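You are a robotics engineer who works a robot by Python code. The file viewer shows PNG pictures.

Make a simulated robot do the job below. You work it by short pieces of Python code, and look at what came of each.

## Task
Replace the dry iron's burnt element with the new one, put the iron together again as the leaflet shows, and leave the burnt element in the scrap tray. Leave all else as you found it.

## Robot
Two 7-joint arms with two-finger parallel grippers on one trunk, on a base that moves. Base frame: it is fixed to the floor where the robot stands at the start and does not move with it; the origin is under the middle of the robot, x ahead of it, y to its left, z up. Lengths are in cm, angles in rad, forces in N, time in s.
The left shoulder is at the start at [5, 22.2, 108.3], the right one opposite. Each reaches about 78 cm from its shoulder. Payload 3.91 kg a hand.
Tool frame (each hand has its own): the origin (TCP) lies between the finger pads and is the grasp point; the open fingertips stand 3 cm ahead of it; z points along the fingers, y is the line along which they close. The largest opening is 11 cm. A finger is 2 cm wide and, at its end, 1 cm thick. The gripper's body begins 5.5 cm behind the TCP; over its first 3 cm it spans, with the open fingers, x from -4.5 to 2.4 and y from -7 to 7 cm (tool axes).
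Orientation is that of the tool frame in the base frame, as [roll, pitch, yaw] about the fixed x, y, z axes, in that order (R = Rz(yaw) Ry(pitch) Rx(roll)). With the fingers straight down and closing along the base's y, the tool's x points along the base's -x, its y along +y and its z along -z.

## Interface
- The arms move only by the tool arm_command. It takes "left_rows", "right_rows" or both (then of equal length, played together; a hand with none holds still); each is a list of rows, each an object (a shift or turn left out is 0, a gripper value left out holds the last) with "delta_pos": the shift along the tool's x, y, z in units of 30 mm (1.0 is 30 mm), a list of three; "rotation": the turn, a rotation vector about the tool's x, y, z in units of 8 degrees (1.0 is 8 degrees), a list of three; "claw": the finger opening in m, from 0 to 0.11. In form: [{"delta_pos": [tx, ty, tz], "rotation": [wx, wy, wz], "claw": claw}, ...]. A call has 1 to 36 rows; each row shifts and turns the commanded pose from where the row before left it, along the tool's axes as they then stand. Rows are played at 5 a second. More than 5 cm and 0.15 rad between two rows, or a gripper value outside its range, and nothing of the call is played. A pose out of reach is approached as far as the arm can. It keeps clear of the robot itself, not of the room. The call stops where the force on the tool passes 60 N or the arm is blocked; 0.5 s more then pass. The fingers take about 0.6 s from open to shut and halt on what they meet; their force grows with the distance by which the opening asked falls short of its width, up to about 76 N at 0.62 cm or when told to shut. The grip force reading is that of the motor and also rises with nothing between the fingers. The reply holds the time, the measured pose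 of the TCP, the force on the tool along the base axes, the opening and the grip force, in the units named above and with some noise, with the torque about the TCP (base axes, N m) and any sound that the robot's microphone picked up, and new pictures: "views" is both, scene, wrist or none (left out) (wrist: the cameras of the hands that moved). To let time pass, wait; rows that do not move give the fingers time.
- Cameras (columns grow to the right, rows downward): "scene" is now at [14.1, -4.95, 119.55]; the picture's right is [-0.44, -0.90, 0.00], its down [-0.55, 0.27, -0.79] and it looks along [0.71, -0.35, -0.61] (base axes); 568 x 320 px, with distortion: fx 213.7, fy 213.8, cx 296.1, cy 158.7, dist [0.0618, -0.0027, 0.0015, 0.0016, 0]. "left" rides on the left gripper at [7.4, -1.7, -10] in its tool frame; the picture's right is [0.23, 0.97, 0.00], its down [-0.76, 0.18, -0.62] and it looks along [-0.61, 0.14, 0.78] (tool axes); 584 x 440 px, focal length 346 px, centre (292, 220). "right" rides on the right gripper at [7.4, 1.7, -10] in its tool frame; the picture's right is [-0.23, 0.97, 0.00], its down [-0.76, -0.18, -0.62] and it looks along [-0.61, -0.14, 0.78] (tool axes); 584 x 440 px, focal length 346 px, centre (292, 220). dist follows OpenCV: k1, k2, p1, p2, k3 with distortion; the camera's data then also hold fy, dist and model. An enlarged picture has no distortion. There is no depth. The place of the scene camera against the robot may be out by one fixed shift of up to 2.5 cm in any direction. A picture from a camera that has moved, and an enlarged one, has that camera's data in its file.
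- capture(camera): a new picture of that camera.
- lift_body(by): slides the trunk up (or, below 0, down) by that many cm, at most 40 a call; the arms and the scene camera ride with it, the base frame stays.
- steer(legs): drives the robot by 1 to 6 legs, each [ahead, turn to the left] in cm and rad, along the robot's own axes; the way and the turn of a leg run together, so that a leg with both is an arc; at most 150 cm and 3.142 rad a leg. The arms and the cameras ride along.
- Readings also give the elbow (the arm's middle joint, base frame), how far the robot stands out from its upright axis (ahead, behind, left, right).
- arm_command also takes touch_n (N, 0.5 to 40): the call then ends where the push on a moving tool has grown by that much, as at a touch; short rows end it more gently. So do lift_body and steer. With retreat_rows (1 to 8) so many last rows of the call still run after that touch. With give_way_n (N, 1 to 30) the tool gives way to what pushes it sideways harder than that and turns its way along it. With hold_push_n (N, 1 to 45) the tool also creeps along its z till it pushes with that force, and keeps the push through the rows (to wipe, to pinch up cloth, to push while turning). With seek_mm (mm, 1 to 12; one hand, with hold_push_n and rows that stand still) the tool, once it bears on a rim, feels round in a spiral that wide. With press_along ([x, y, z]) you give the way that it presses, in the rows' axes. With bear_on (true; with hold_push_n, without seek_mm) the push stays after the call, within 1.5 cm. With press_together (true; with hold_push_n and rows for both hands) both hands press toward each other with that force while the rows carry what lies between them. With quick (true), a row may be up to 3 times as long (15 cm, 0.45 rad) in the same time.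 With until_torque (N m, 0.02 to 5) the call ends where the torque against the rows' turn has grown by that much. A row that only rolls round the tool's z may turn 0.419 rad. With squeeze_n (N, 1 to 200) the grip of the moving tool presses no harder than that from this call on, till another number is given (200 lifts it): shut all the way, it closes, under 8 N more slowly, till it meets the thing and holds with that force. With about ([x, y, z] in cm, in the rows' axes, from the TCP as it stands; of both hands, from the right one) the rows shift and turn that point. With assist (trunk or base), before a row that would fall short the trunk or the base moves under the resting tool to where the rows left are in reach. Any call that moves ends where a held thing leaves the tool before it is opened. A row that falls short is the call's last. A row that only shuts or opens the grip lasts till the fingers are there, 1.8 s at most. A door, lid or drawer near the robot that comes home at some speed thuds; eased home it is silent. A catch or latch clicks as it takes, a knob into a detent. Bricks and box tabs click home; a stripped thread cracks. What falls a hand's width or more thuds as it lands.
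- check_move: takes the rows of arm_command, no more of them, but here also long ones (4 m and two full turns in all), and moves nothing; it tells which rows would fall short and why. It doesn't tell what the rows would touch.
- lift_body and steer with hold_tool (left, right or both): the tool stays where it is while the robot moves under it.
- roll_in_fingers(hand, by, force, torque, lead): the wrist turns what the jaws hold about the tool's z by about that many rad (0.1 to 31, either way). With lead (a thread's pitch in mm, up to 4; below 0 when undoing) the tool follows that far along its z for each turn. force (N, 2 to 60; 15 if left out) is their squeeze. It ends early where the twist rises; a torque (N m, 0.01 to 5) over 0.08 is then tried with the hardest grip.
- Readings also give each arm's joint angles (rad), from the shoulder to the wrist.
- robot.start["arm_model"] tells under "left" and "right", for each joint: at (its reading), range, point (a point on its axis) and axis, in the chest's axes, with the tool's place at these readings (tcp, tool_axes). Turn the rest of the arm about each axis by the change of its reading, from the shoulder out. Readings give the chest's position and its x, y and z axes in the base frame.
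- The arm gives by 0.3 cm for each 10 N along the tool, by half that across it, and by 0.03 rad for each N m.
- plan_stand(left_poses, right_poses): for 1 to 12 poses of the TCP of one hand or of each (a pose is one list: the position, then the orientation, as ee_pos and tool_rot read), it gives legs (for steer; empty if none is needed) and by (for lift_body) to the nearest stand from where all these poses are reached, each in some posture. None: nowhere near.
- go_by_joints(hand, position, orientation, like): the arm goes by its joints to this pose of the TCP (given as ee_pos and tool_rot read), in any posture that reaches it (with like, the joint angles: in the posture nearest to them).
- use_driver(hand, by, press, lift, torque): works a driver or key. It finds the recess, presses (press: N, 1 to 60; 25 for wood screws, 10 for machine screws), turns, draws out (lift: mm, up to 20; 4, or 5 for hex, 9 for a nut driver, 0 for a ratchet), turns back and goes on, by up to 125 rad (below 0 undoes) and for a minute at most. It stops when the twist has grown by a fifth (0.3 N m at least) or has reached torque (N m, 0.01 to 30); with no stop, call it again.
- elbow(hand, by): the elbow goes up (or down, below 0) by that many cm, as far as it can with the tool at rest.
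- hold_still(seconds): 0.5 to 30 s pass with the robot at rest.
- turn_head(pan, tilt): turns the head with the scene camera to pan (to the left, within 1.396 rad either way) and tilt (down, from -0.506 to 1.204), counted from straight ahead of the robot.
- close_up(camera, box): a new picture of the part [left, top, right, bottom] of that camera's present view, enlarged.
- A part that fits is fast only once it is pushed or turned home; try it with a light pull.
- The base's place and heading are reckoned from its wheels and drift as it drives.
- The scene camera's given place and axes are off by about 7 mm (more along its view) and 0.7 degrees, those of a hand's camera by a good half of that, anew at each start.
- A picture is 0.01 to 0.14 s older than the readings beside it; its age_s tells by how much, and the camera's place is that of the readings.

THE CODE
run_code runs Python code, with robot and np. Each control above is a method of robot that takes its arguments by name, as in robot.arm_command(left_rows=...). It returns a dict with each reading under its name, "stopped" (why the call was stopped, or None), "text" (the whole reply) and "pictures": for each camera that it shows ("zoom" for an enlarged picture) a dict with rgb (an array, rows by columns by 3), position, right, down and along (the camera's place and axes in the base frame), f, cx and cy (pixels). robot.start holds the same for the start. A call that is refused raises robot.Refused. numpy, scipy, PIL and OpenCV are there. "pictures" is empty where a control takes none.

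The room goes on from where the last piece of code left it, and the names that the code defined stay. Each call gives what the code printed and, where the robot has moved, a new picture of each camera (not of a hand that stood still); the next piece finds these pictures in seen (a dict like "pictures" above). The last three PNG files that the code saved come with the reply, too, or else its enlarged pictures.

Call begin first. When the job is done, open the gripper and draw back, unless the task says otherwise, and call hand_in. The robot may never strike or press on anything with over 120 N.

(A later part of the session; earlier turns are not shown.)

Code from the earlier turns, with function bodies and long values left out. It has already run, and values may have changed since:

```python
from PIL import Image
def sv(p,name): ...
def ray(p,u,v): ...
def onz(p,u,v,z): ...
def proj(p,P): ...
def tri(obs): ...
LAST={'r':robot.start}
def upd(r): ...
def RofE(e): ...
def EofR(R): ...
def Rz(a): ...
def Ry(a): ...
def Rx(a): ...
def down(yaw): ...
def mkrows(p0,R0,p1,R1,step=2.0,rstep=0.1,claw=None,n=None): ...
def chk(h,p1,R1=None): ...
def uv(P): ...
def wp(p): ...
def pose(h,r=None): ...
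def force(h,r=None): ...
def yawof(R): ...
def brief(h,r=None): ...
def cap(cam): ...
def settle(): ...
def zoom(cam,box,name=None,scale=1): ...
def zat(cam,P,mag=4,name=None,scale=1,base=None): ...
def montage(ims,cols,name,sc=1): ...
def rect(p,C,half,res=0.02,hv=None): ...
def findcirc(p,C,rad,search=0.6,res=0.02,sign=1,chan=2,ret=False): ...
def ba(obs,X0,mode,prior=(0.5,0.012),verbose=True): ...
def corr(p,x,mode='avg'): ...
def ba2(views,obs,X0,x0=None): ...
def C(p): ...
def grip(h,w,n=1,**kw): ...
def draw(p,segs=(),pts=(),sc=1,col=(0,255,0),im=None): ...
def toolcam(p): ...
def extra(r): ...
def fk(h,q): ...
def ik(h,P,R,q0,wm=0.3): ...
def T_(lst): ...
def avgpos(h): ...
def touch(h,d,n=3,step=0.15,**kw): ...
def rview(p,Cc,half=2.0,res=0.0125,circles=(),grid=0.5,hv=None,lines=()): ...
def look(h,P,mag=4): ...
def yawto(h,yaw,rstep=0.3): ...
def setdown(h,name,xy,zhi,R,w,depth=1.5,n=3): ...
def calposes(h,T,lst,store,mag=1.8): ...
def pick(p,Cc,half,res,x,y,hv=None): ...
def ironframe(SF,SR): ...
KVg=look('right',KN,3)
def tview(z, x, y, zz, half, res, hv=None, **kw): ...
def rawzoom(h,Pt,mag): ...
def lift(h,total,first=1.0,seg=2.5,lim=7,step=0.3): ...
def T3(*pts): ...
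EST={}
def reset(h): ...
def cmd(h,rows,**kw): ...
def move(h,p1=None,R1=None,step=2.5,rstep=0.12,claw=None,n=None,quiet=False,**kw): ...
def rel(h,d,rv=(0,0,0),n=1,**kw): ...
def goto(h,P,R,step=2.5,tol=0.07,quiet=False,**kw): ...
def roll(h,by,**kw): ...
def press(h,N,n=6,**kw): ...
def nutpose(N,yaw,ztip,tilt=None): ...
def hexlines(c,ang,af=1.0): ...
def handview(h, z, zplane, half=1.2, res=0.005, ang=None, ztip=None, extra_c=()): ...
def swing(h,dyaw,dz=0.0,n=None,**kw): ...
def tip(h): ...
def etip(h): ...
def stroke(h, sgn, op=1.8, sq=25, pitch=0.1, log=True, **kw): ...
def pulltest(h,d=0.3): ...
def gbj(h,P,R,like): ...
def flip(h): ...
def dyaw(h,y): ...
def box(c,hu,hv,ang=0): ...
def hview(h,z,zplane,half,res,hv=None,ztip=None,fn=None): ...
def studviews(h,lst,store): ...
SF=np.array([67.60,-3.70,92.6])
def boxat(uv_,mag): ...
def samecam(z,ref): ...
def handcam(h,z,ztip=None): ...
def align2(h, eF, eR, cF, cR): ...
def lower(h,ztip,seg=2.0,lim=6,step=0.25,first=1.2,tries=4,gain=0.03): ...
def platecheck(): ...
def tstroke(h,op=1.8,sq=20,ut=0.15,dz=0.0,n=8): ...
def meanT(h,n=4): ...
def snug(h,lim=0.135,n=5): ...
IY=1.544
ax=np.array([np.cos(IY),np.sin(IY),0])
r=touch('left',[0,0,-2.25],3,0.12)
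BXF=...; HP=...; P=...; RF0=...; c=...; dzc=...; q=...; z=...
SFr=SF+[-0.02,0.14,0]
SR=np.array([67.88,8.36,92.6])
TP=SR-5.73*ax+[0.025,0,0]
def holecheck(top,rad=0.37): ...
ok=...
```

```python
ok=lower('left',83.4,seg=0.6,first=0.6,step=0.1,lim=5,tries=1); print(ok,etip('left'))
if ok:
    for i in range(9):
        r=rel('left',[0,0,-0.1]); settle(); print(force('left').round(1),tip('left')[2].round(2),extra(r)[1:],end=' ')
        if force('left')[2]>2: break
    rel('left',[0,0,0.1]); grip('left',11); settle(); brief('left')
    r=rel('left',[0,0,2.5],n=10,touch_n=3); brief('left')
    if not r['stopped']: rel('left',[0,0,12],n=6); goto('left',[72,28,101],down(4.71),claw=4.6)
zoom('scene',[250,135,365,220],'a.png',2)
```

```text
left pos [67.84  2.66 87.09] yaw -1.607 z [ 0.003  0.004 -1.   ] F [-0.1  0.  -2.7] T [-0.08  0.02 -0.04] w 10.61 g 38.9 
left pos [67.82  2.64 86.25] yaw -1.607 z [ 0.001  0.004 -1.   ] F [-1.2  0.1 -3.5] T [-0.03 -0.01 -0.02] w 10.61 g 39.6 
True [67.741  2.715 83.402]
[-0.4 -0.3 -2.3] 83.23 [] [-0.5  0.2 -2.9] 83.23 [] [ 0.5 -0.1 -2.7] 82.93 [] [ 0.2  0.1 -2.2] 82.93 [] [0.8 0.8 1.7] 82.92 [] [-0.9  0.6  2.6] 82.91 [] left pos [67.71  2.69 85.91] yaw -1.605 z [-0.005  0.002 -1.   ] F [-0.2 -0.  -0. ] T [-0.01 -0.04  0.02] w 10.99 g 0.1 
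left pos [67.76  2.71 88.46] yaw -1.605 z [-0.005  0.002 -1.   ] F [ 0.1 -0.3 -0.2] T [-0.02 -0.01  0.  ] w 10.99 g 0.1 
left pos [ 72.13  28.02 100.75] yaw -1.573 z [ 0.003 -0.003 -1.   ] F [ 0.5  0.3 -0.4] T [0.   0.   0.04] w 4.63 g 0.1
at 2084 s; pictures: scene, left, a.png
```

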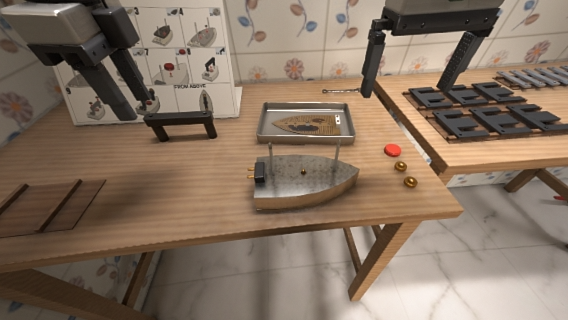

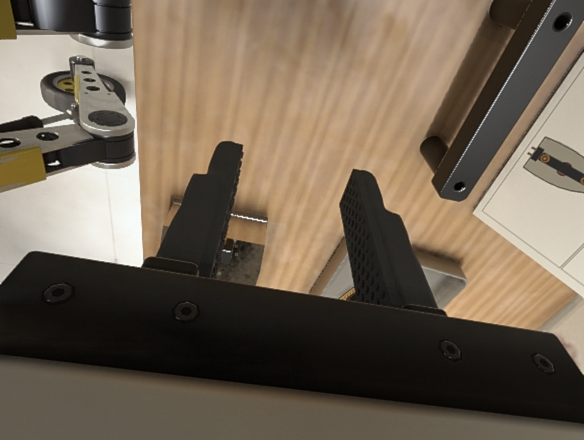

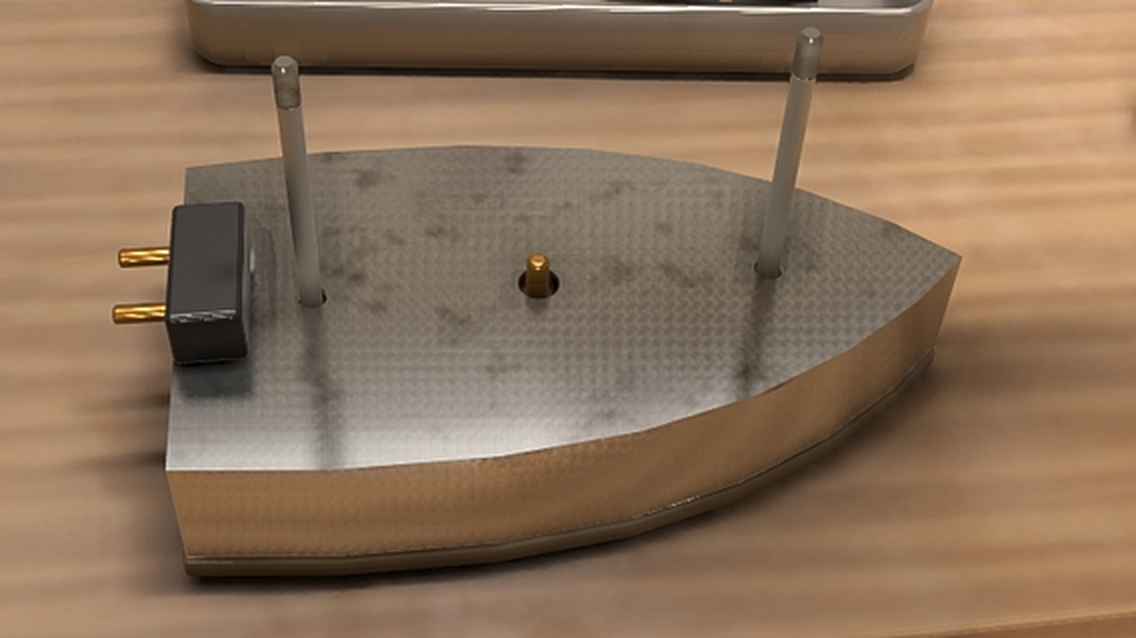

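```python
goto('left',[66,40,103],down(4.71),quiet=True)
goto('right',[75.92,-20.45,98],down(0),claw=5.4,quiet=True)
goto('right',[75.92,-20.45,85.3],down(0),step=1.2,touch_n=4); settle()
z=rawzoom('right',[0,0,3.8],3)
a,q,c=hview('right',z,81.62,2.4,0.01,ztip=etip('right')[2],fn=lambda c,an:([(c,1.65),(c,0.05)],[]))
Image.fromarray(a).save('a.png')
```

```text
right pos [ 75.79 -20.14  85.32] yaw 0.001 z [-0.     0.003 -1.   ] F [ 0.5 -0.4  0.5] T [-0.04  0.01  0.01] w 5.37 g 0.0
at 2093 s; pictures: scene, right, left, a.png
```

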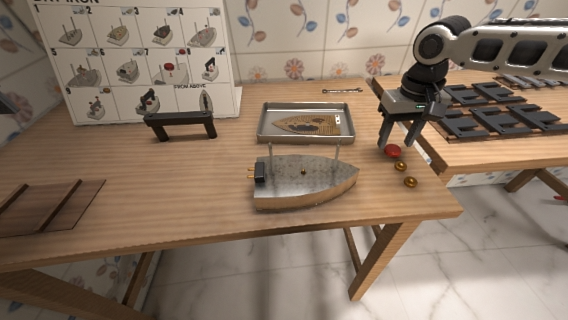

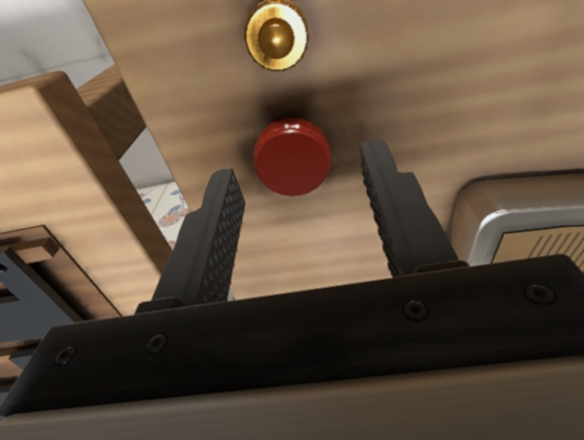

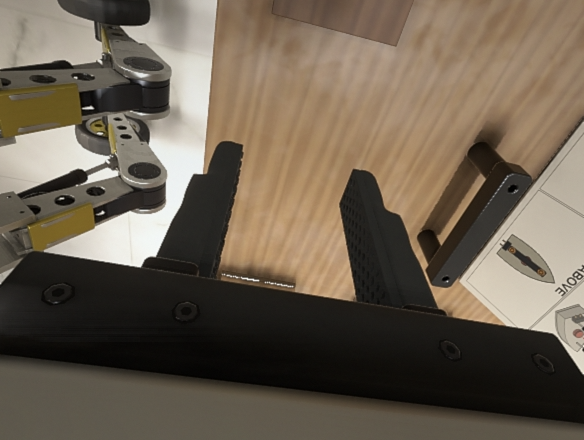

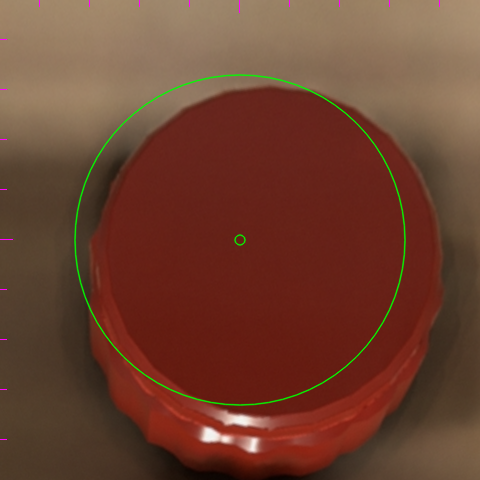

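```python
rel('right',[-0.1,-0.3,0],n=2); rel('right',[0,0,83.35-EST['right']['p'][2]],n=6,touch_n=4)
grip('right',0,squeeze_n=45); settle(); brief('right'); ztg=etip('right')[2]; print(ztg)
rel('right',[0,0,2],n=4); rel('right',[0,0,14],n=6)
KN=np.array([67.72,2.55,85.4])
goto('right',[KN[0],KN[1],100],down(IY),quiet=True); goto('right',[KN[0],KN[1],95.5],down(IY),step=1.2,touch_n=5); settle()
z=rawzoom('right',[0,0,2],3); a,q,c=hview('right',z,81.67,2.2,0.01,ztip=ztg,fn=lambda c,an:([(c,1.65),(c,0.05)],[]))
z=rawzoom('right',[0,0,10],6); b,q,c=hview('right',z,85.48,2.2,0.01,ztip=etip('right')[2],fn=lambda c,an:([(c,0.2)],[]))
Image.fromarray(np.hstack([a,b])).save('a.png')
```

```text
right pos [ 75.97 -20.62  83.14] yaw 0.002 z [-0.002  0.003 -1.   ] F [0.3 0.2 0.2] T [ 0.01 -0.03  0.  ] w 3.67 g 41.5 
80.3221612282033
right pos [67.54  2.6  95.48] yaw 1.540 z [-0.002 -0.005 -1.   ] F [-0.9 -0.7 -0.3] T [ 0.01 -0.    0.  ] w 3.67 g 40.3
at 2106 s; pictures: scene, right, a.png
```

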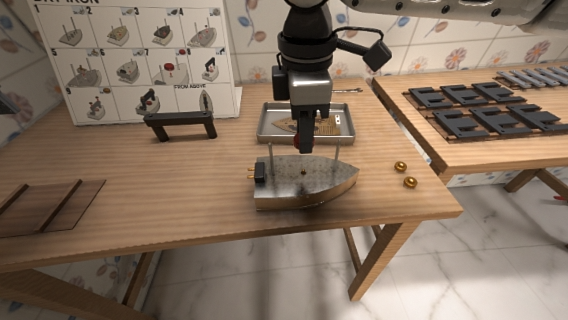

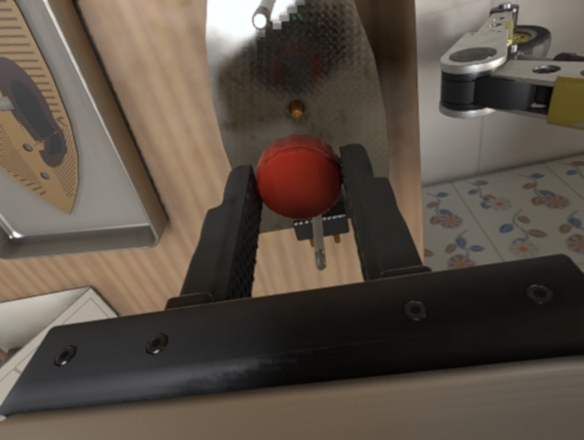

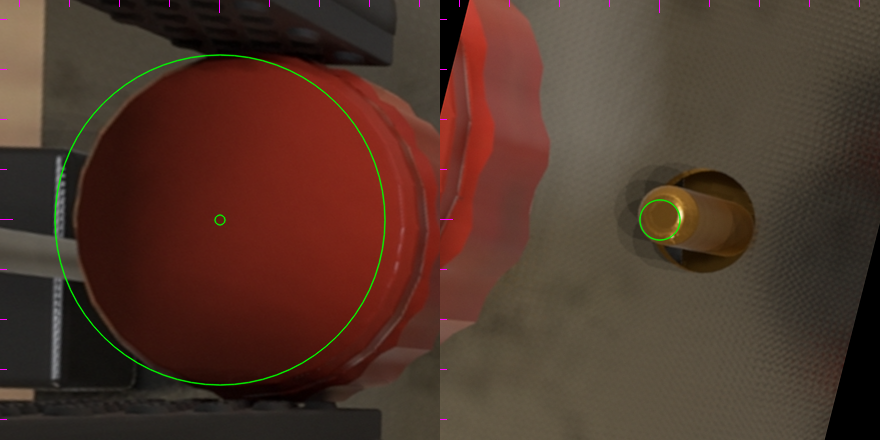

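```python
def ref(h,Pt,plane,rad):
    z=rawzoom(h,Pt,5); q=handcam(h,z,etip(h)[2]); c=z['tp']+3*z['tR'][:,2]; c[2]=plane
    P=c+Rz(yawof(z['tR'])-np.pi/2)@np.array([0,-Pt[0],0]); return rview(q,P,1.2,0.008,circles=[(P,rad)])
a=ref('right',[6.1,0,3+etip('right')[2]-84.75],84.75,0.37)
rel('right',[0.05,0.17,0],n=2); rel('right',[0,0,86.3-etip('right')[2]],n=10,touch_n=4); settle(); brief('right')
b=ref('right',[6.1,0,3+etip('right')[2]-84.75],84.75,0.37)
Image.fromarray(np.hstack([a,b])).save('a.png')
```

```text
right pos [67.68  2.61 89.38] yaw 1.540 z [-0.002 -0.005 -1.   ] F [-0.2 -0.3  0. ] T [ 0.02 -0.04  0.02] w 3.67 g 41.0
at 2110 s; pictures: scene, right, a.png
```

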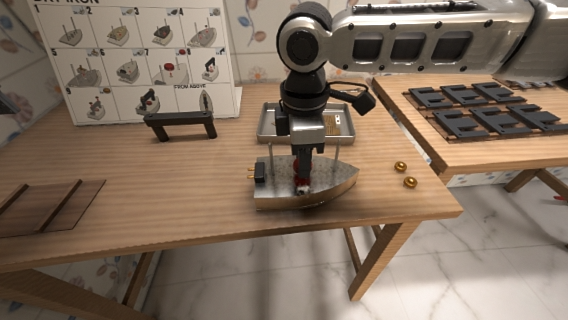

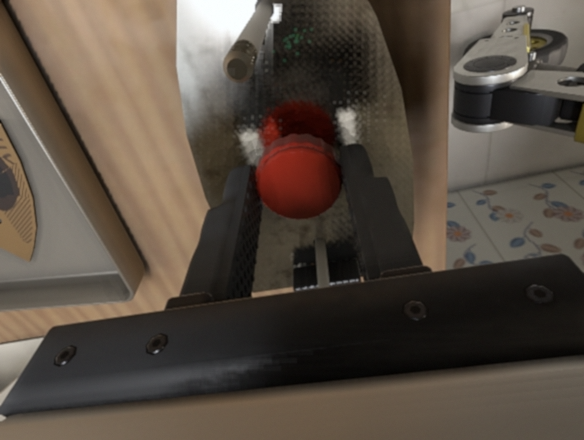

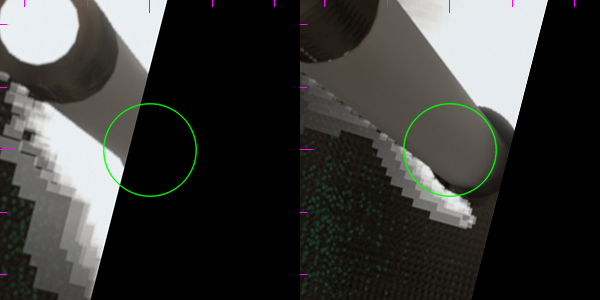

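```python
rel('right',[0,0.05,0])
r=touch('right',[0,0,-1.6],4,0.07); print(tip('right'),etip('right'),extra(r)[1:]); settle()
s=zoom('scene',[270,145,340,190],'a.png')
```

```text
right pos [67.78  2.68 88.84] yaw 1.540 z [ 0.    -0.005 -1.   ] F [-0.6 -0.1  0.3] T [-0.02 -0.01  0.  ] w 3.67 g 40.5 STOP:stopped in row 11 (right hand): the force on the tool changed by as much as was asked; the commanded pose now lies on the row's line, as far along as the tool got
[67.785  2.664 85.84 ] [67.806  2.744 85.807] ["stopped in row 11 (right hand): the force on the tool changed by as much as was asked; the commanded pose now lies on the row's line, as far along as the tool got"]
at 2114 s; pictures: scene, right, a.png
```

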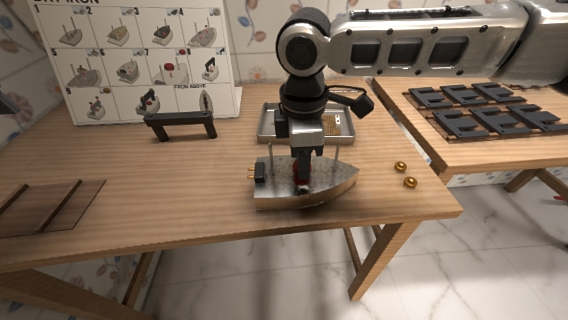

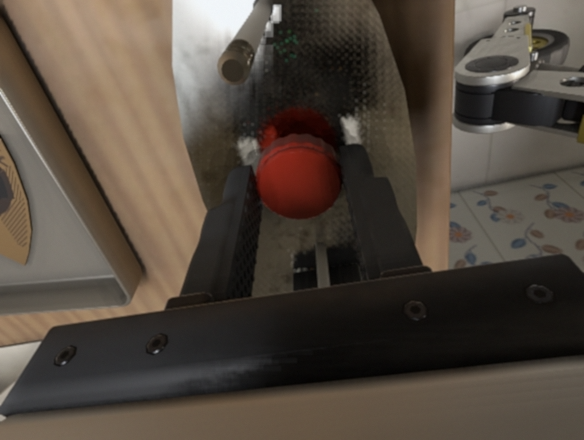

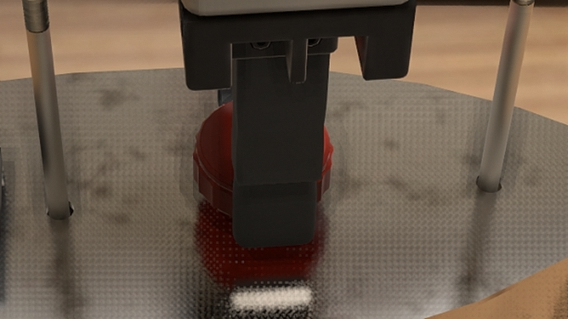

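```python
z=rawzoom('right',[0,0,2],2.5)
def rawof(p):
    q=dict(p); return q
a,q,c=hview('right',z,81.27,2.2,0.01,ztip=80,fn=lambda c,an:([(c,1.65),(c,0.05)],[]))
b,q,c=hview('right',KVg,81.27,2.2,0.01,ztip=80,fn=lambda c,an:([(c,1.65),(c,0.05)],[]))
Image.fromarray(np.hstack([a,b])).save('a.png')
```

```text
at 2114 s; pictures: a.png
```

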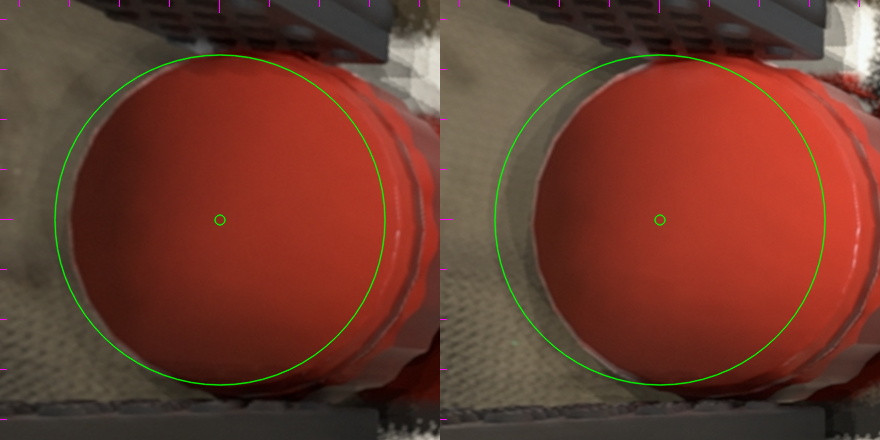

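```python
rel('right',[0,0,0.2]); rel('right',[-0.02,-0.27,0],n=2)
r=touch('right',[0,0,-1.3],4,0.06); print(tip('right'),etip('right'),extra(r)[1:]); settle()
s=zoom('scene',[270,145,340,190],'a.png')
```

```text
right pos [67.75  2.44 87.94] yaw 1.541 z [ 0.001 -0.001 -1.   ] F [-0.2  1.6  0.5] T [ 0.02 -0.04  0.01] w 3.67 g 40.8 STOP:stopped in row 22 (right hand): the force on the tool changed by as much as was asked; the commanded pose now lies on the row's line, as far along as the tool got
[67.754  2.44  84.94 ] [67.753  2.537 84.907] ['heard: snap, pop', "stopped in row 22 (right hand): the force on the tool changed by as much as was asked; the commanded pose now lies on the row's line, as far along as the tool got"]
at 2121 s; pictures: scene, right, a.png
```

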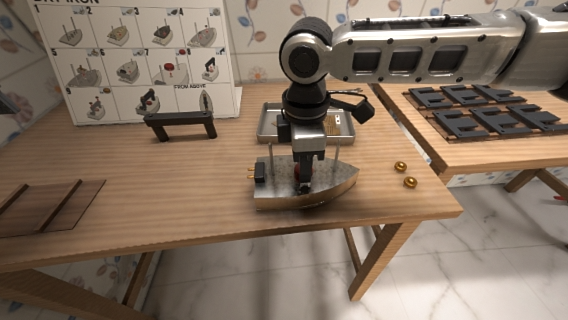

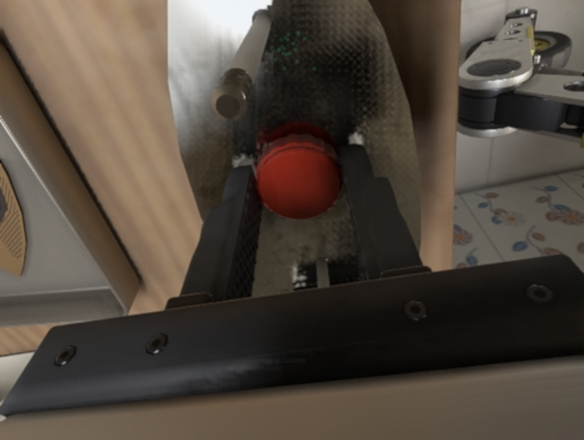

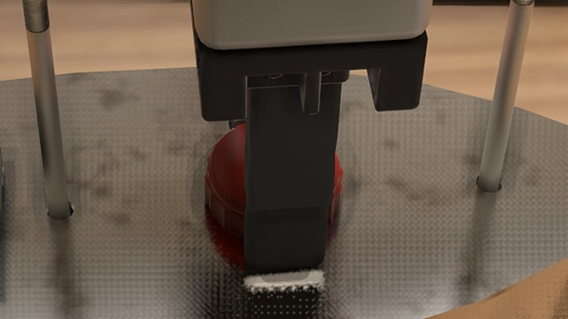

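```python
def upd(r):
    if 'left_ee_pos' in r: LAST['r']=r
    for l in r['text'].split('\n'):
        if l.startswith('heard'): print('   <<',l,'at',r.get('clock'),'>>')
    return r
def still(s=1.5): return upd(robot.hold_still(seconds=s))
still(); brief('right'); z0=pose('right')[0][2]
for i in range(4):
    rel('right',[0,0,0.1]); still(); print(force('right').round(2),round(pose('right')[0][2]-z0,2),LAST['r']['right_torque'])
    if force('right')[2]<-2.2: break
s=zoom('scene',[270,145,340,190],'a.png')
```

```text
right pos [67.75  2.44 87.94] yaw 1.541 z [ 0.001 -0.003 -1.   ] F [0.1 0.4 0.5] T [-0.01  0.03  0.  ] w 3.67 g 40.8 
[-0.08  0.13  0.28] 0.0 [-0.01, 0.0, 0.0]
[-0.08 -0.08 -0.55] 0.21 [0.01, 0.0, 0.0]
[-0.15 -0.47 -0.25] 0.13 [0.0, 0.01, 0.0]
[ 0.06  0.97 -0.39] 0.29 [0.06, -0.02, -0.01]
at 2130 s; pictures: scene, right, a.png
```

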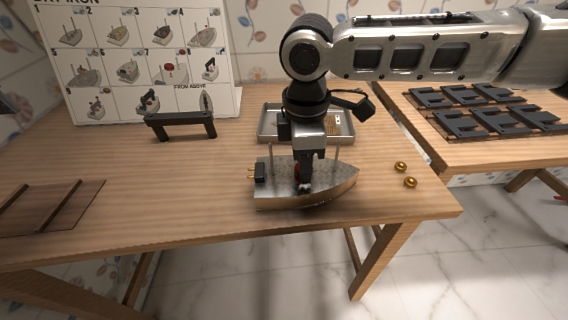

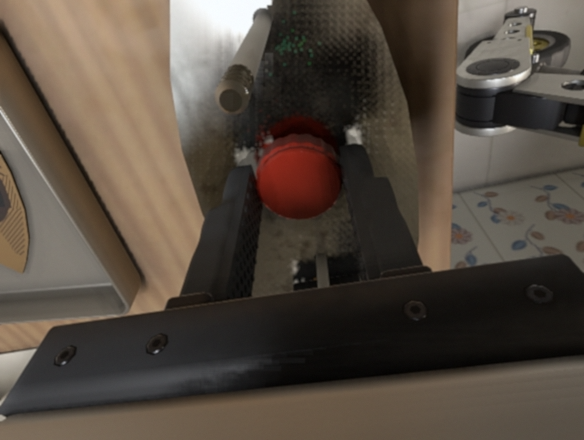

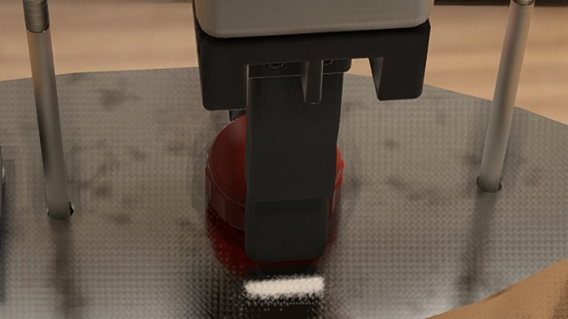

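```python
print(brief('right')); print(brief('left'))
```

```text
right pos [67.79  2.46 88.23] yaw 1.541 z [ 0.001 -0.001 -1.   ] F [ 0.1  1.  -0.4] T [ 0.06  0.01 -0.01] w 3.67 g 41.3 
None
left pos [ 66.09  40.17 102.97] yaw -1.573 z [ 0.003 -0.003 -1.   ] F [ 0.  -0.2  0.1] T [-0.03 -0.03 -0.02] w 4.63 g 0.1 
None
at 2130 s; pictures: none, as the robot has not moved
```

```python
r=still(1.5); print(r['text'][:900])
zoom('scene',[270,145,340,190],'k0.png')
rel('right',[0,0,0.08],n=1)
r=grip('right',5.4,n=3); brief('right')
r=still(1.5); print([l for l in r['text'].split('\n') if 'heard' in l])
zoom('scene',[270,145,340,190],'k1.png')
```

```text
clock: 2131.5
left_ee_pos: [76.92, 8.07, 102.97]
left_tool_rot: [3.139, 0.003, 1.127]
left_force: [-0.6, -0.4, -0.3]
left_mean force: [-0.21, -0.04, 0.1]
left_torque: [-0.03, -0.01, -0.02]
left_width: 4.63
left_grip_force: 0.1
left_joint angles: [1.784, 1.152, -1.377, 1.829, 1.763, -1.918, -0.836]
left_elbow: [64.68, 32.39, 111.48]
right_ee_pos: [62.34, -26.74, 88.23]
right_tool_rot: [3.14, -0.001, -2.042]
right_force: [0.2, 0.8, -0.2]
right_mean force: [0.5, 0.65, -0.26]
right_torque: [0.03, 0.01, -0.01]
right_width: 3.67
right_grip_force: 41.1
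right_joint angles: [1.58, 0.422, -1.618, 1.726, 1.573, -1.529, -0.258]
right_elbow: [41.67, -46.67, 108.35]
trunk travel left (down, up): [-32.5, 15.7]
robot x, y, heading: [26.71, -2.78, -0.465]
stands out: [48.1, 29.3, 55.1, 38.2]
chest position: [26.48, -2.99, 108.4]
chest axes: [[0.8955, -0.445, 0.0], [0.445, 0.8955, -0.0001], [0.0001, 0.000
right pos [67.63  2.32 88.32] yaw 1.541 z [ 0.002 -0.003 -1.   ] F [ 0.4 -0.2 -0.2] T [ 0.01 -0.02  0.01] w 5.34 g 0.1 
[]
at 2134 s; pictures: scene, right, k0.png, k1.png
```

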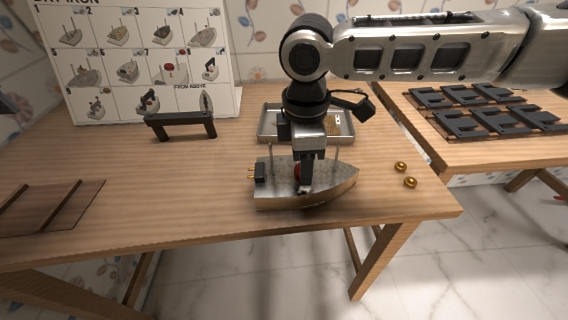

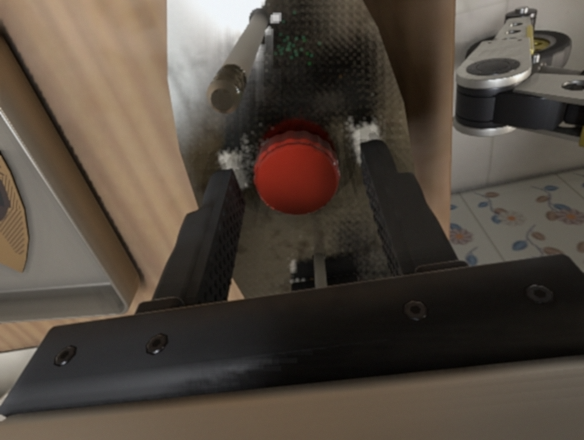

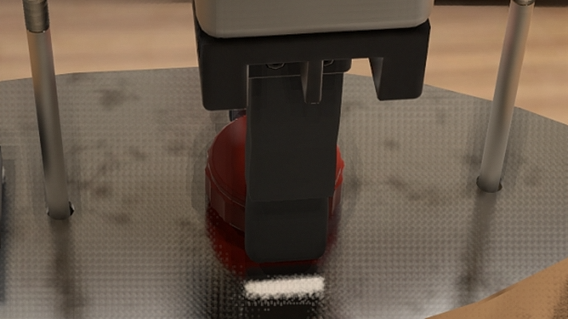

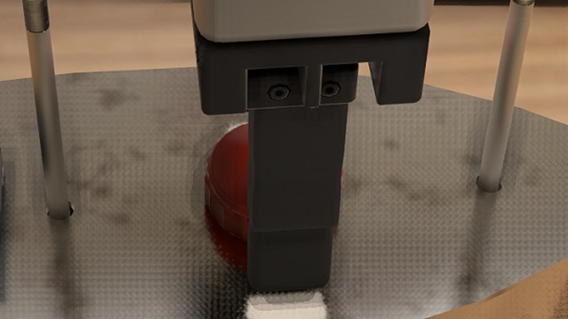

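```python
rel('right',[0,0,4.0],n=4); brief('right')
z=zoom('scene',[285,150,325,185],'k0.png')
zr=rawzoom('right',[0,0,3+3.3],4)
Image.fromarray(np.asarray(zr['rgb']).astype(np.uint8)).save('k1.png')
a,q,c=hview('right',zr,86.0,2.5,0.0125,fn=lambda c,ang:([(c,1.8),(c,0.1)],[]))
Image.fromarray(a).save('k2.png'); print(c)
```

```text
right pos [67.7   2.37 92.23] yaw 1.541 z [ 0.002 -0.003 -1.   ] F [0.2 0.8 0. ] T [-0.   -0.01  0.  ] w 5.34 g 0.0 
[67.701  2.363 86.   ]
at 2136 s; pictures: scene, right, k0.png, k1.png, k2.png
```

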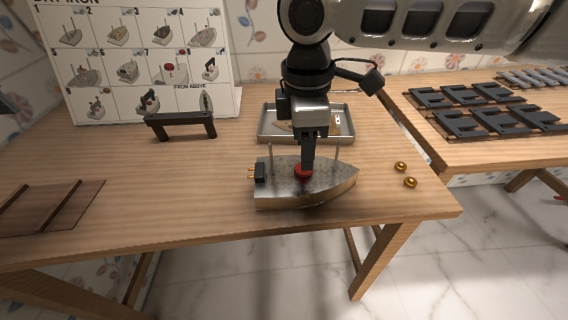

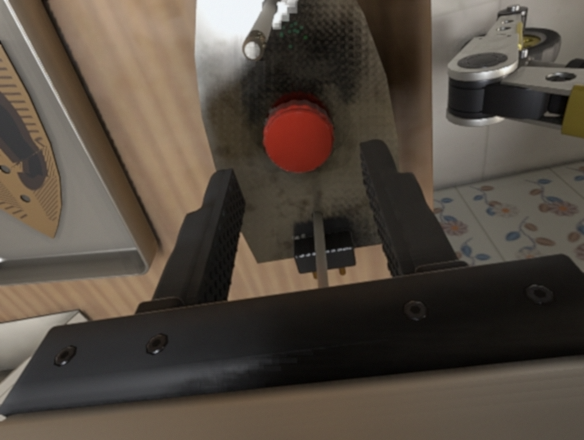

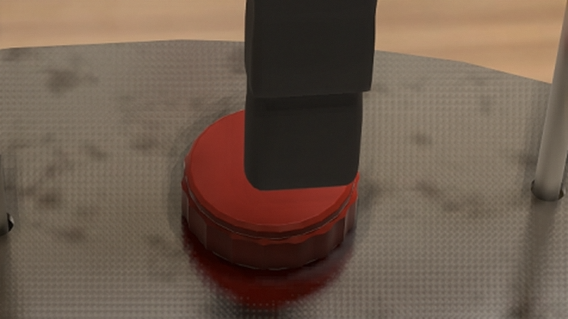

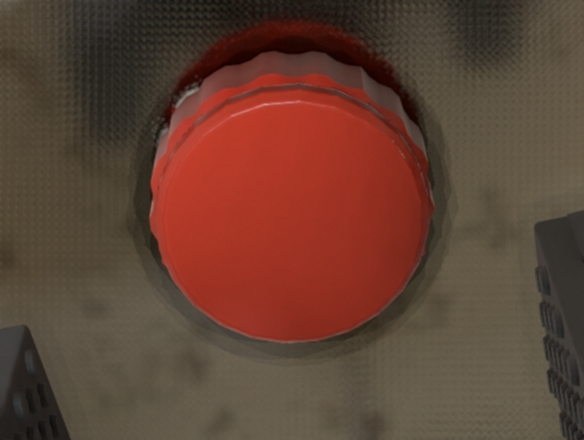

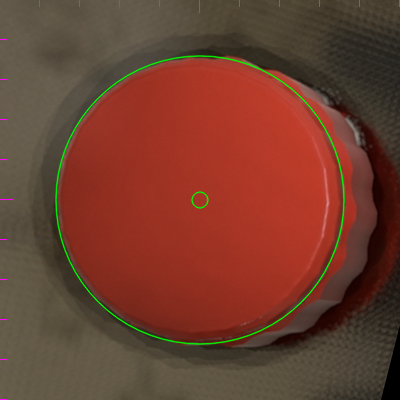

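```python
rel('right',[0.0,0.08,0],n=1)
grip('right',0.2,squeeze_n=10); brief('right')
rel('right',[0,0,-2.4],n=4,touch_n=3); brief('right')
r=touch('right',[0,0,-1.3],n=2,step=0.06); print(r['stopped'],extra(r))
r=still(1.0); brief('right')
zoom('scene',[285,150,325,185],'k0.png')
```

```text
right pos [67.66  2.53 92.28] yaw 1.541 z [ 0.002 -0.003 -1.   ] F [-0. -0.  0.] T [ 0.04  0.02 -0.02] w 0.02 g 22.1 
right pos [67.62  2.49 89.93] yaw 1.541 z [ 0.002 -0.003 -1.   ] F [ 0.6 -0.1 -0.5] T [0.02 0.01 0.01] w 0.02 g 22.6 
right pos [67.72  2.39 88.87] yaw 1.541 z [ 0.002 -0.003 -1.   ] F [1.  0.  0.5] T [0.03 0.03 0.  ] w 0.02 g 21.8 STOP:stopped in row 19 (right hand): the force on the tool changed by as much as was asked; the commanded pose now lies on the row's line, as far along as the tool got
stopped in row 19 (right hand): the force on the tool changed by as much as was asked; the commanded pose now lies on the row's line, as far along as the tool got ["right joints allow a turn about the tool's z of: [3.142, -2.618]", "stopped in row 19 (right hand): the force on the tool changed by as much as was asked; the commanded pose now lies on the row's line, as far along as the tool got"]
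right pos [67.74  2.38 88.88] yaw 1.541 z [ 0.002 -0.003 -1.   ] F [-0.2 -0.1  0.1] T [ 0.    0.   -0.03] w 0.02 g 22.0
at 2147 s; pictures: scene, right, k0.png
```

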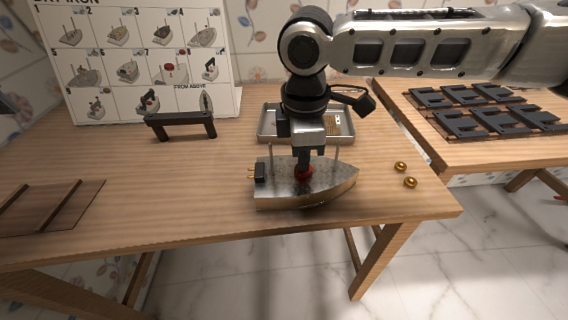

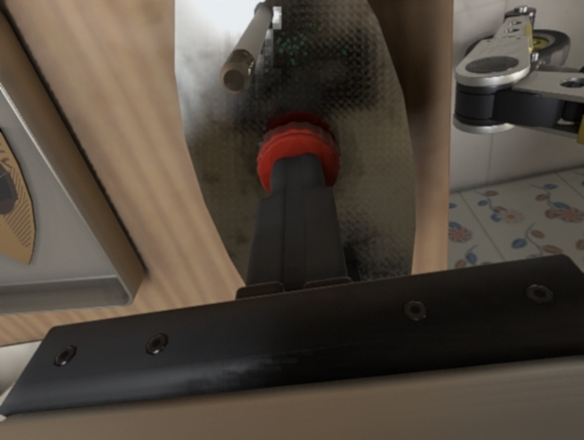

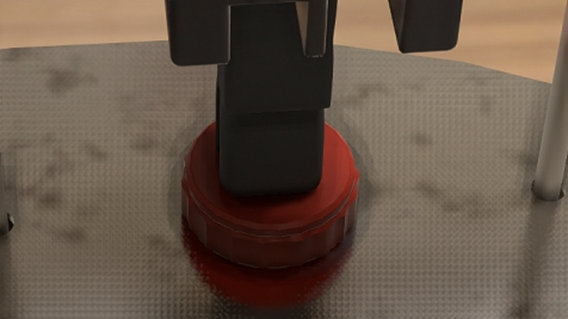

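```python
r=press('right',8,n=8); 
r=still(0.8); brief('right')
r=press('right',15,n=8)
r=still(0.8); brief('right')
zoom('scene',[285,150,325,185],'k0.png')
rel('right',[0,0,0.8],n=3); brief('right')
r=still(1.0)
zoom('scene',[285,150,325,185],'k1.png')
```

```text
right pos [67.74  2.4  88.85] yaw 1.541 z [ 0.005 -0.003 -1.   ] F [-0.7 -0.7  7.7] T [-0.01  0.02  0.02] w 0.02 g 22.5 
["right joints allow a turn about the tool's z of: [3.142, -2.618]"]
right pos [67.74  2.42 88.85] yaw 1.541 z [ 0.007 -0.003 -1.   ] F [-0.9 -0.3  8.4] T [-0.03  0.07 -0.02] w 0.02 g 22.8 
right pos [67.86  2.57 88.92] yaw 1.540 z [ 0.006 -0.003 -1.   ] F [-1.3 -1.4 14.1] T [-0.09  0.07  0.02] w 0.02 g 22.4 
["right joints allow a turn about the tool's z of: [3.142, -2.618]"]
right pos [67.85  2.58 88.92] yaw 1.542 z [ 0.004 -0.004 -1.   ] F [-1.8 -1.3 15.6] T [-0.09  0.1   0.  ] w 0.02 g 22.5 
est reset [ 0.052 -0.101 -0.775] [ 0.001  0.006 -0.   ]
right pos [67.85  2.56 88.96] yaw 1.540 z [ 0.001 -0.002 -1.   ] F [-0.7 -0.3 -0.1] T [-0.01 -0.02  0.01] w 0.02 g 22.3
at 2154 s; pictures: scene, k0.png, k1.png
```

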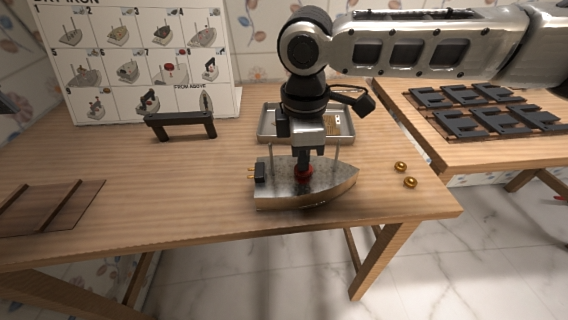

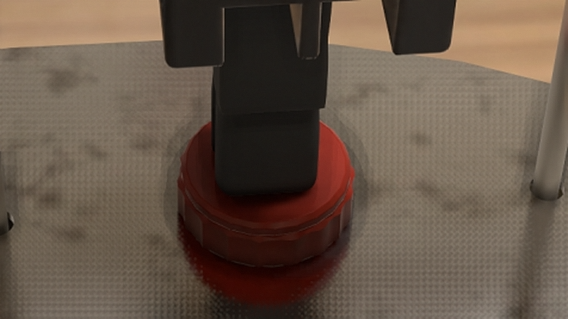

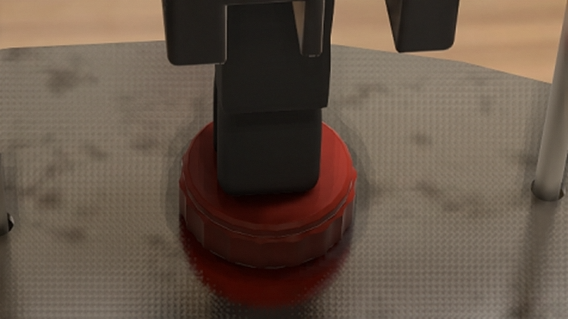

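```python
reset('right')
rel('right',[0,0,1.5],n=3); grip('right',4.8); brief('right')
zr=rawzoom('right',[0,0,3+1.6],3.5)
a,q,c=hview('right',zr,85.9,2.5,0.0125,fn=lambda c,ang:([(c,1.8),(c,0.1)],[]))
Image.fromarray(a).save('k2.png'); print(c)
```

```text
right pos [67.8   2.59 90.41] yaw 1.540 z [ 0.001 -0.002 -1.   ] F [-0.  -0.2  0. ] T [-0.03 -0.03  0.01] w 4.79 g 0.2 
[67.806  2.583 85.9  ]
at 2155 s; pictures: scene, right, k2.png
```

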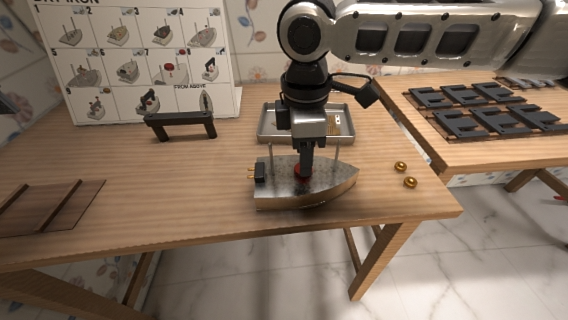

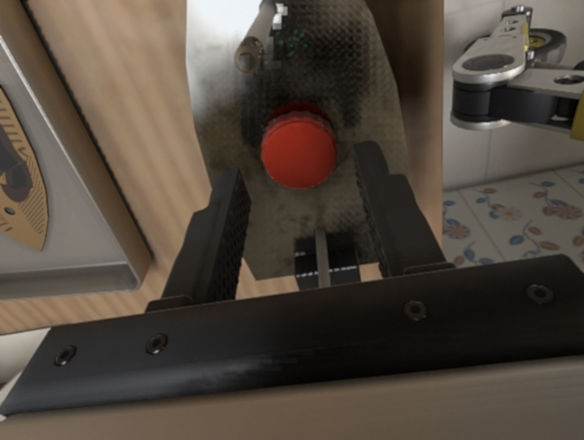

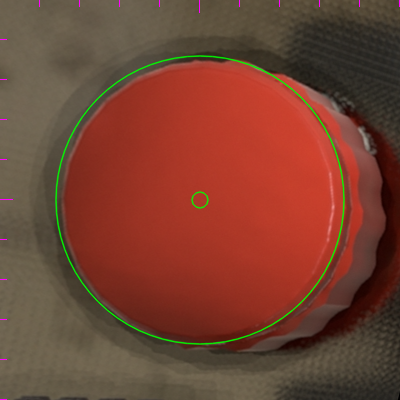

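```python
rel('right',[0,0,-2.45],n=6,touch_n=4); brief('right')
r=still(6); F0=force('right'); print('F0',F0.round(3))
grip('right',3.95); 
r=grip('right',0,squeeze_n=4); brief('right')
r=still(2); brief('right')
for k in range(2):
    rel('right',[0,0,0.15],n=2); r=still(3); brief('right'); print((force('right')-F0).round(2))
    if force('right')[2]<-1.5: break
zoom('scene',[285,150,325,185],'k1.png')
```

```text
right pos [67.88  2.55 88.09] yaw 1.540 z [ 0.001 -0.002 -1.   ] F [-0.4 -0.8 -0.5] T [ 0.02  0.01 -0.01] w 4.79 g 0.0 
F0 [ 0.08  -0.006 -0.12 ]
right pos [67.84  2.56 88.13] yaw 1.540 z [ 0.001 -0.002 -1.   ] F [-0.7  0.2  0.2] T [-0.03  0.03 -0.02] w 3.79 g 4.5 
right pos [67.84  2.56 88.13] yaw 1.540 z [-0.001 -0.002 -1.   ] F [-1.2  0.3  0.5] T [-0.02  0.05 -0.02] w 3.79 g 3.8 
right pos [67.82  2.61 88.18] yaw 1.540 z [ 0.001 -0.002 -1.   ] F [-0.2 -0.1 -0.5] T [0.   0.01 0.04] w 3.79 g 4.3 
[-0.25 -0.11 -0.36]
right pos [67.76  2.57 88.25] yaw 1.540 z [ 0.001 -0.002 -1.   ] F [ 0.  -0.2 -0.4] T [ 0.01  0.02 -0.03] w 3.79 g 3.9 
[-0.06 -0.2  -0.27]
at 2174 s; pictures: scene, right, k1.png
```

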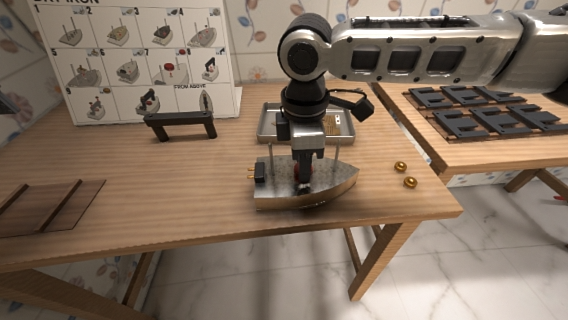

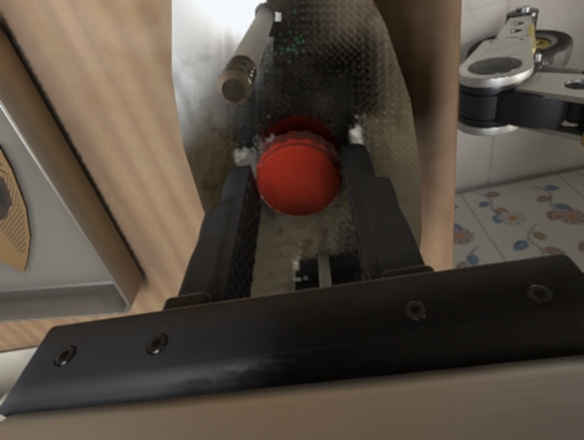

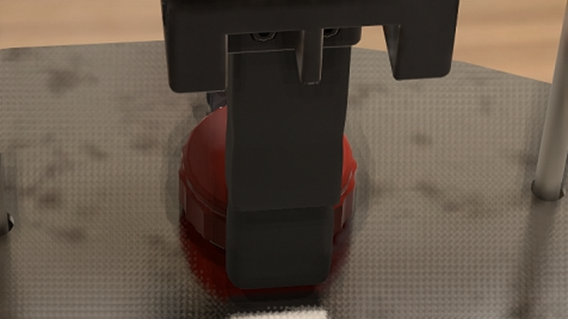

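```python
tot=0.3
for k in range(4):
    rel('right',[0,0,0.15],n=2); tot+=0.15; r=still(2); brief('right'); print(round(tot,2),(force('right')-F0).round(2))
    if force('right')[2]<-1.0: break
zoom('scene',[250,135,365,220],'k0.png')
zoom('scene',[285,150,325,185],'k1.png')
```

```text
right pos [67.71  2.52 88.44] yaw 1.540 z [ 0.003 -0.002 -1.   ] F [ 1.  -0.2 -0.7] T [ 0.01 -0.06  0.  ] w 3.79 g 4.2 
0.45 [ 0.93 -0.15 -0.61]
right pos [67.8   2.57 88.45] yaw 1.540 z [ 0.001 -0.002 -1.   ] F [ 0.1 -0.2 -0.4] T [-0.02 -0.01 -0.02] w 3.79 g 4.2 
0.6 [-0.02 -0.17 -0.28]
right pos [67.8   2.58 88.73] yaw 1.540 z [ 0.001 -0.002 -1.   ] F [-0.1  0.1 -0.4] T [ 0.01 -0.02 -0.03] w 3.79 g 4.5 
0.75 [-0.22  0.11 -0.25]
right pos [67.86  2.55 88.72] yaw 1.540 z [ 0.003 -0.002 -1.   ] F [-0.4  0.  -2.5] T [-0.04 -0.04  0.01] w 3.79 g 4.2 
0.9 [-0.45  0.03 -2.41]
at 2184 s; pictures: scene, right, k0.png, k1.png
```

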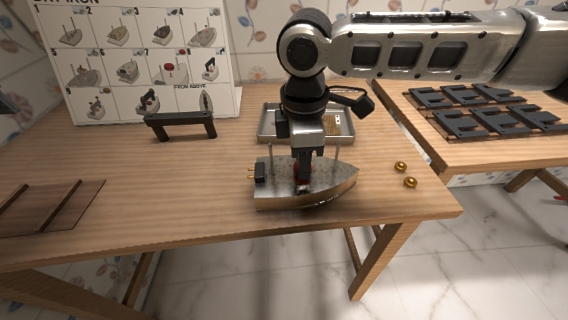

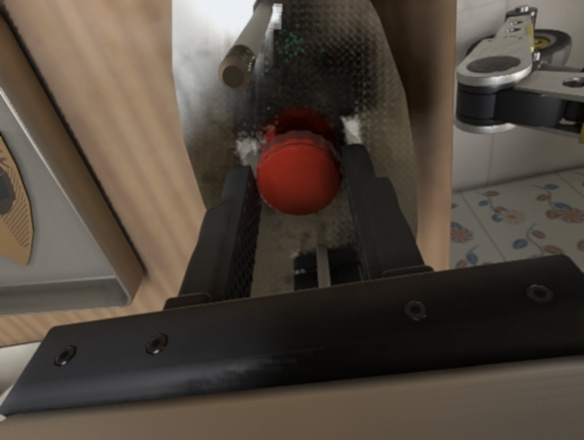

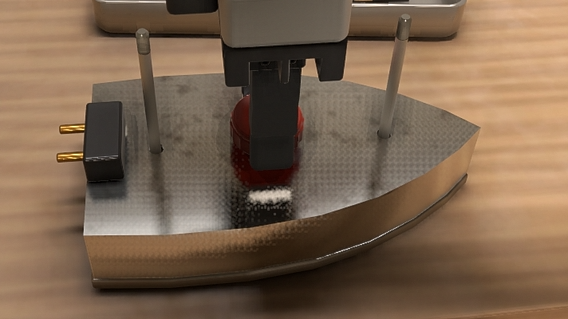

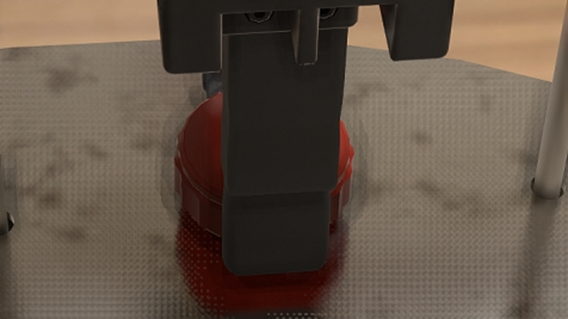

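```python
for k in range(4):
    rel('right',[0,0,-0.14],n=2); tot-=0.14; r=still(1.0); brief('right'); print(round(tot,2),(force('right')-F0).round(2))
    if force('right')[2]>0.8: break
zoom('scene',[285,150,325,185],'k0.png')
```

```text
right pos [67.87  2.55 88.71] yaw 1.540 z [ 0.001 -0.002 -1.   ] F [-0.1 -0.  -0.5] T [-0.01  0.02 -0.03] w 3.79 g 4.4 
0.76 [-0.18 -0.03 -0.41]
right pos [67.64  2.49 88.59] yaw 1.540 z [ 0.003 -0.002 -1.   ] F [ 1.   0.1 -0.3] T [ 0.02 -0.05  0.  ] w 3.79 g 4.2 
0.62 [ 0.92  0.15 -0.15]
right pos [67.75  2.45 88.31] yaw 1.540 z [ 0.001 -0.002 -1.   ] F [ 0.4 -0.4 -0.4] T [0.01 0.02 0.02] w 3.79 g 3.8 
0.48 [ 0.33 -0.41 -0.29]
right pos [67.82  2.68 88.23] yaw 1.540 z [ 0.001 -0.002 -1.   ] F [-0.1 -0.5 -0.1] T [-0.03 -0.01 -0.03] w 3.79 g 4.1 
0.34 [-0.16 -0.48 -0.01]
at 2191 s; pictures: scene, right, k0.png
```

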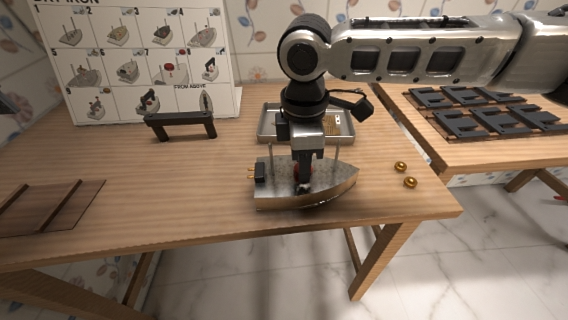

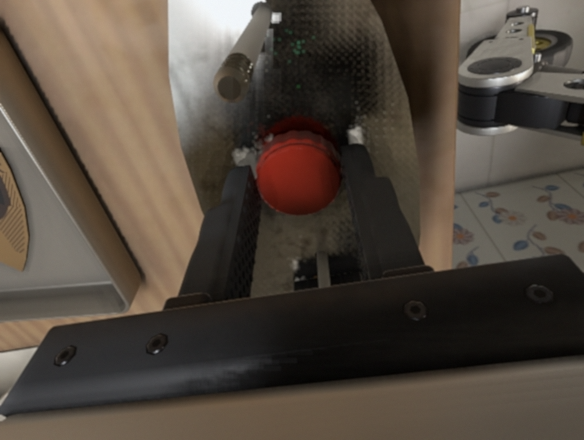

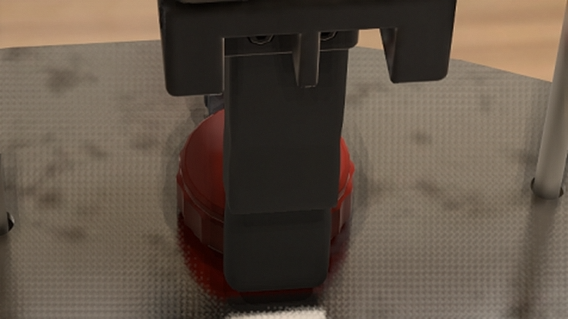

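```python
r=grip('right',5.0,n=4); brief('right'); print([l for l in r['text'].split('\n') if not l.startswith(('left','right','chest','trunk','robot','stands'))])
r=still(1.5); print([l for l in r['text'].split('\n') if not l.startswith(('left','right','chest','trunk','robot','stands'))])
zoom('scene',[285,150,325,185],'k0.png')
```

```text
right pos [67.82  2.67 88.23] yaw 1.540 z [ 0.001 -0.002 -1.   ] F [-0.3  0.  -0.1] T [0.   0.01 0.  ] w 4.97 g 0.1 
['clock: 2191.5', 'head pan, tilt: [-0.099, 0.799]']
['clock: 2193.0', 'head pan, tilt: [-0.099, 0.799]']
at 2193 s; pictures: scene, right, k0.png
```

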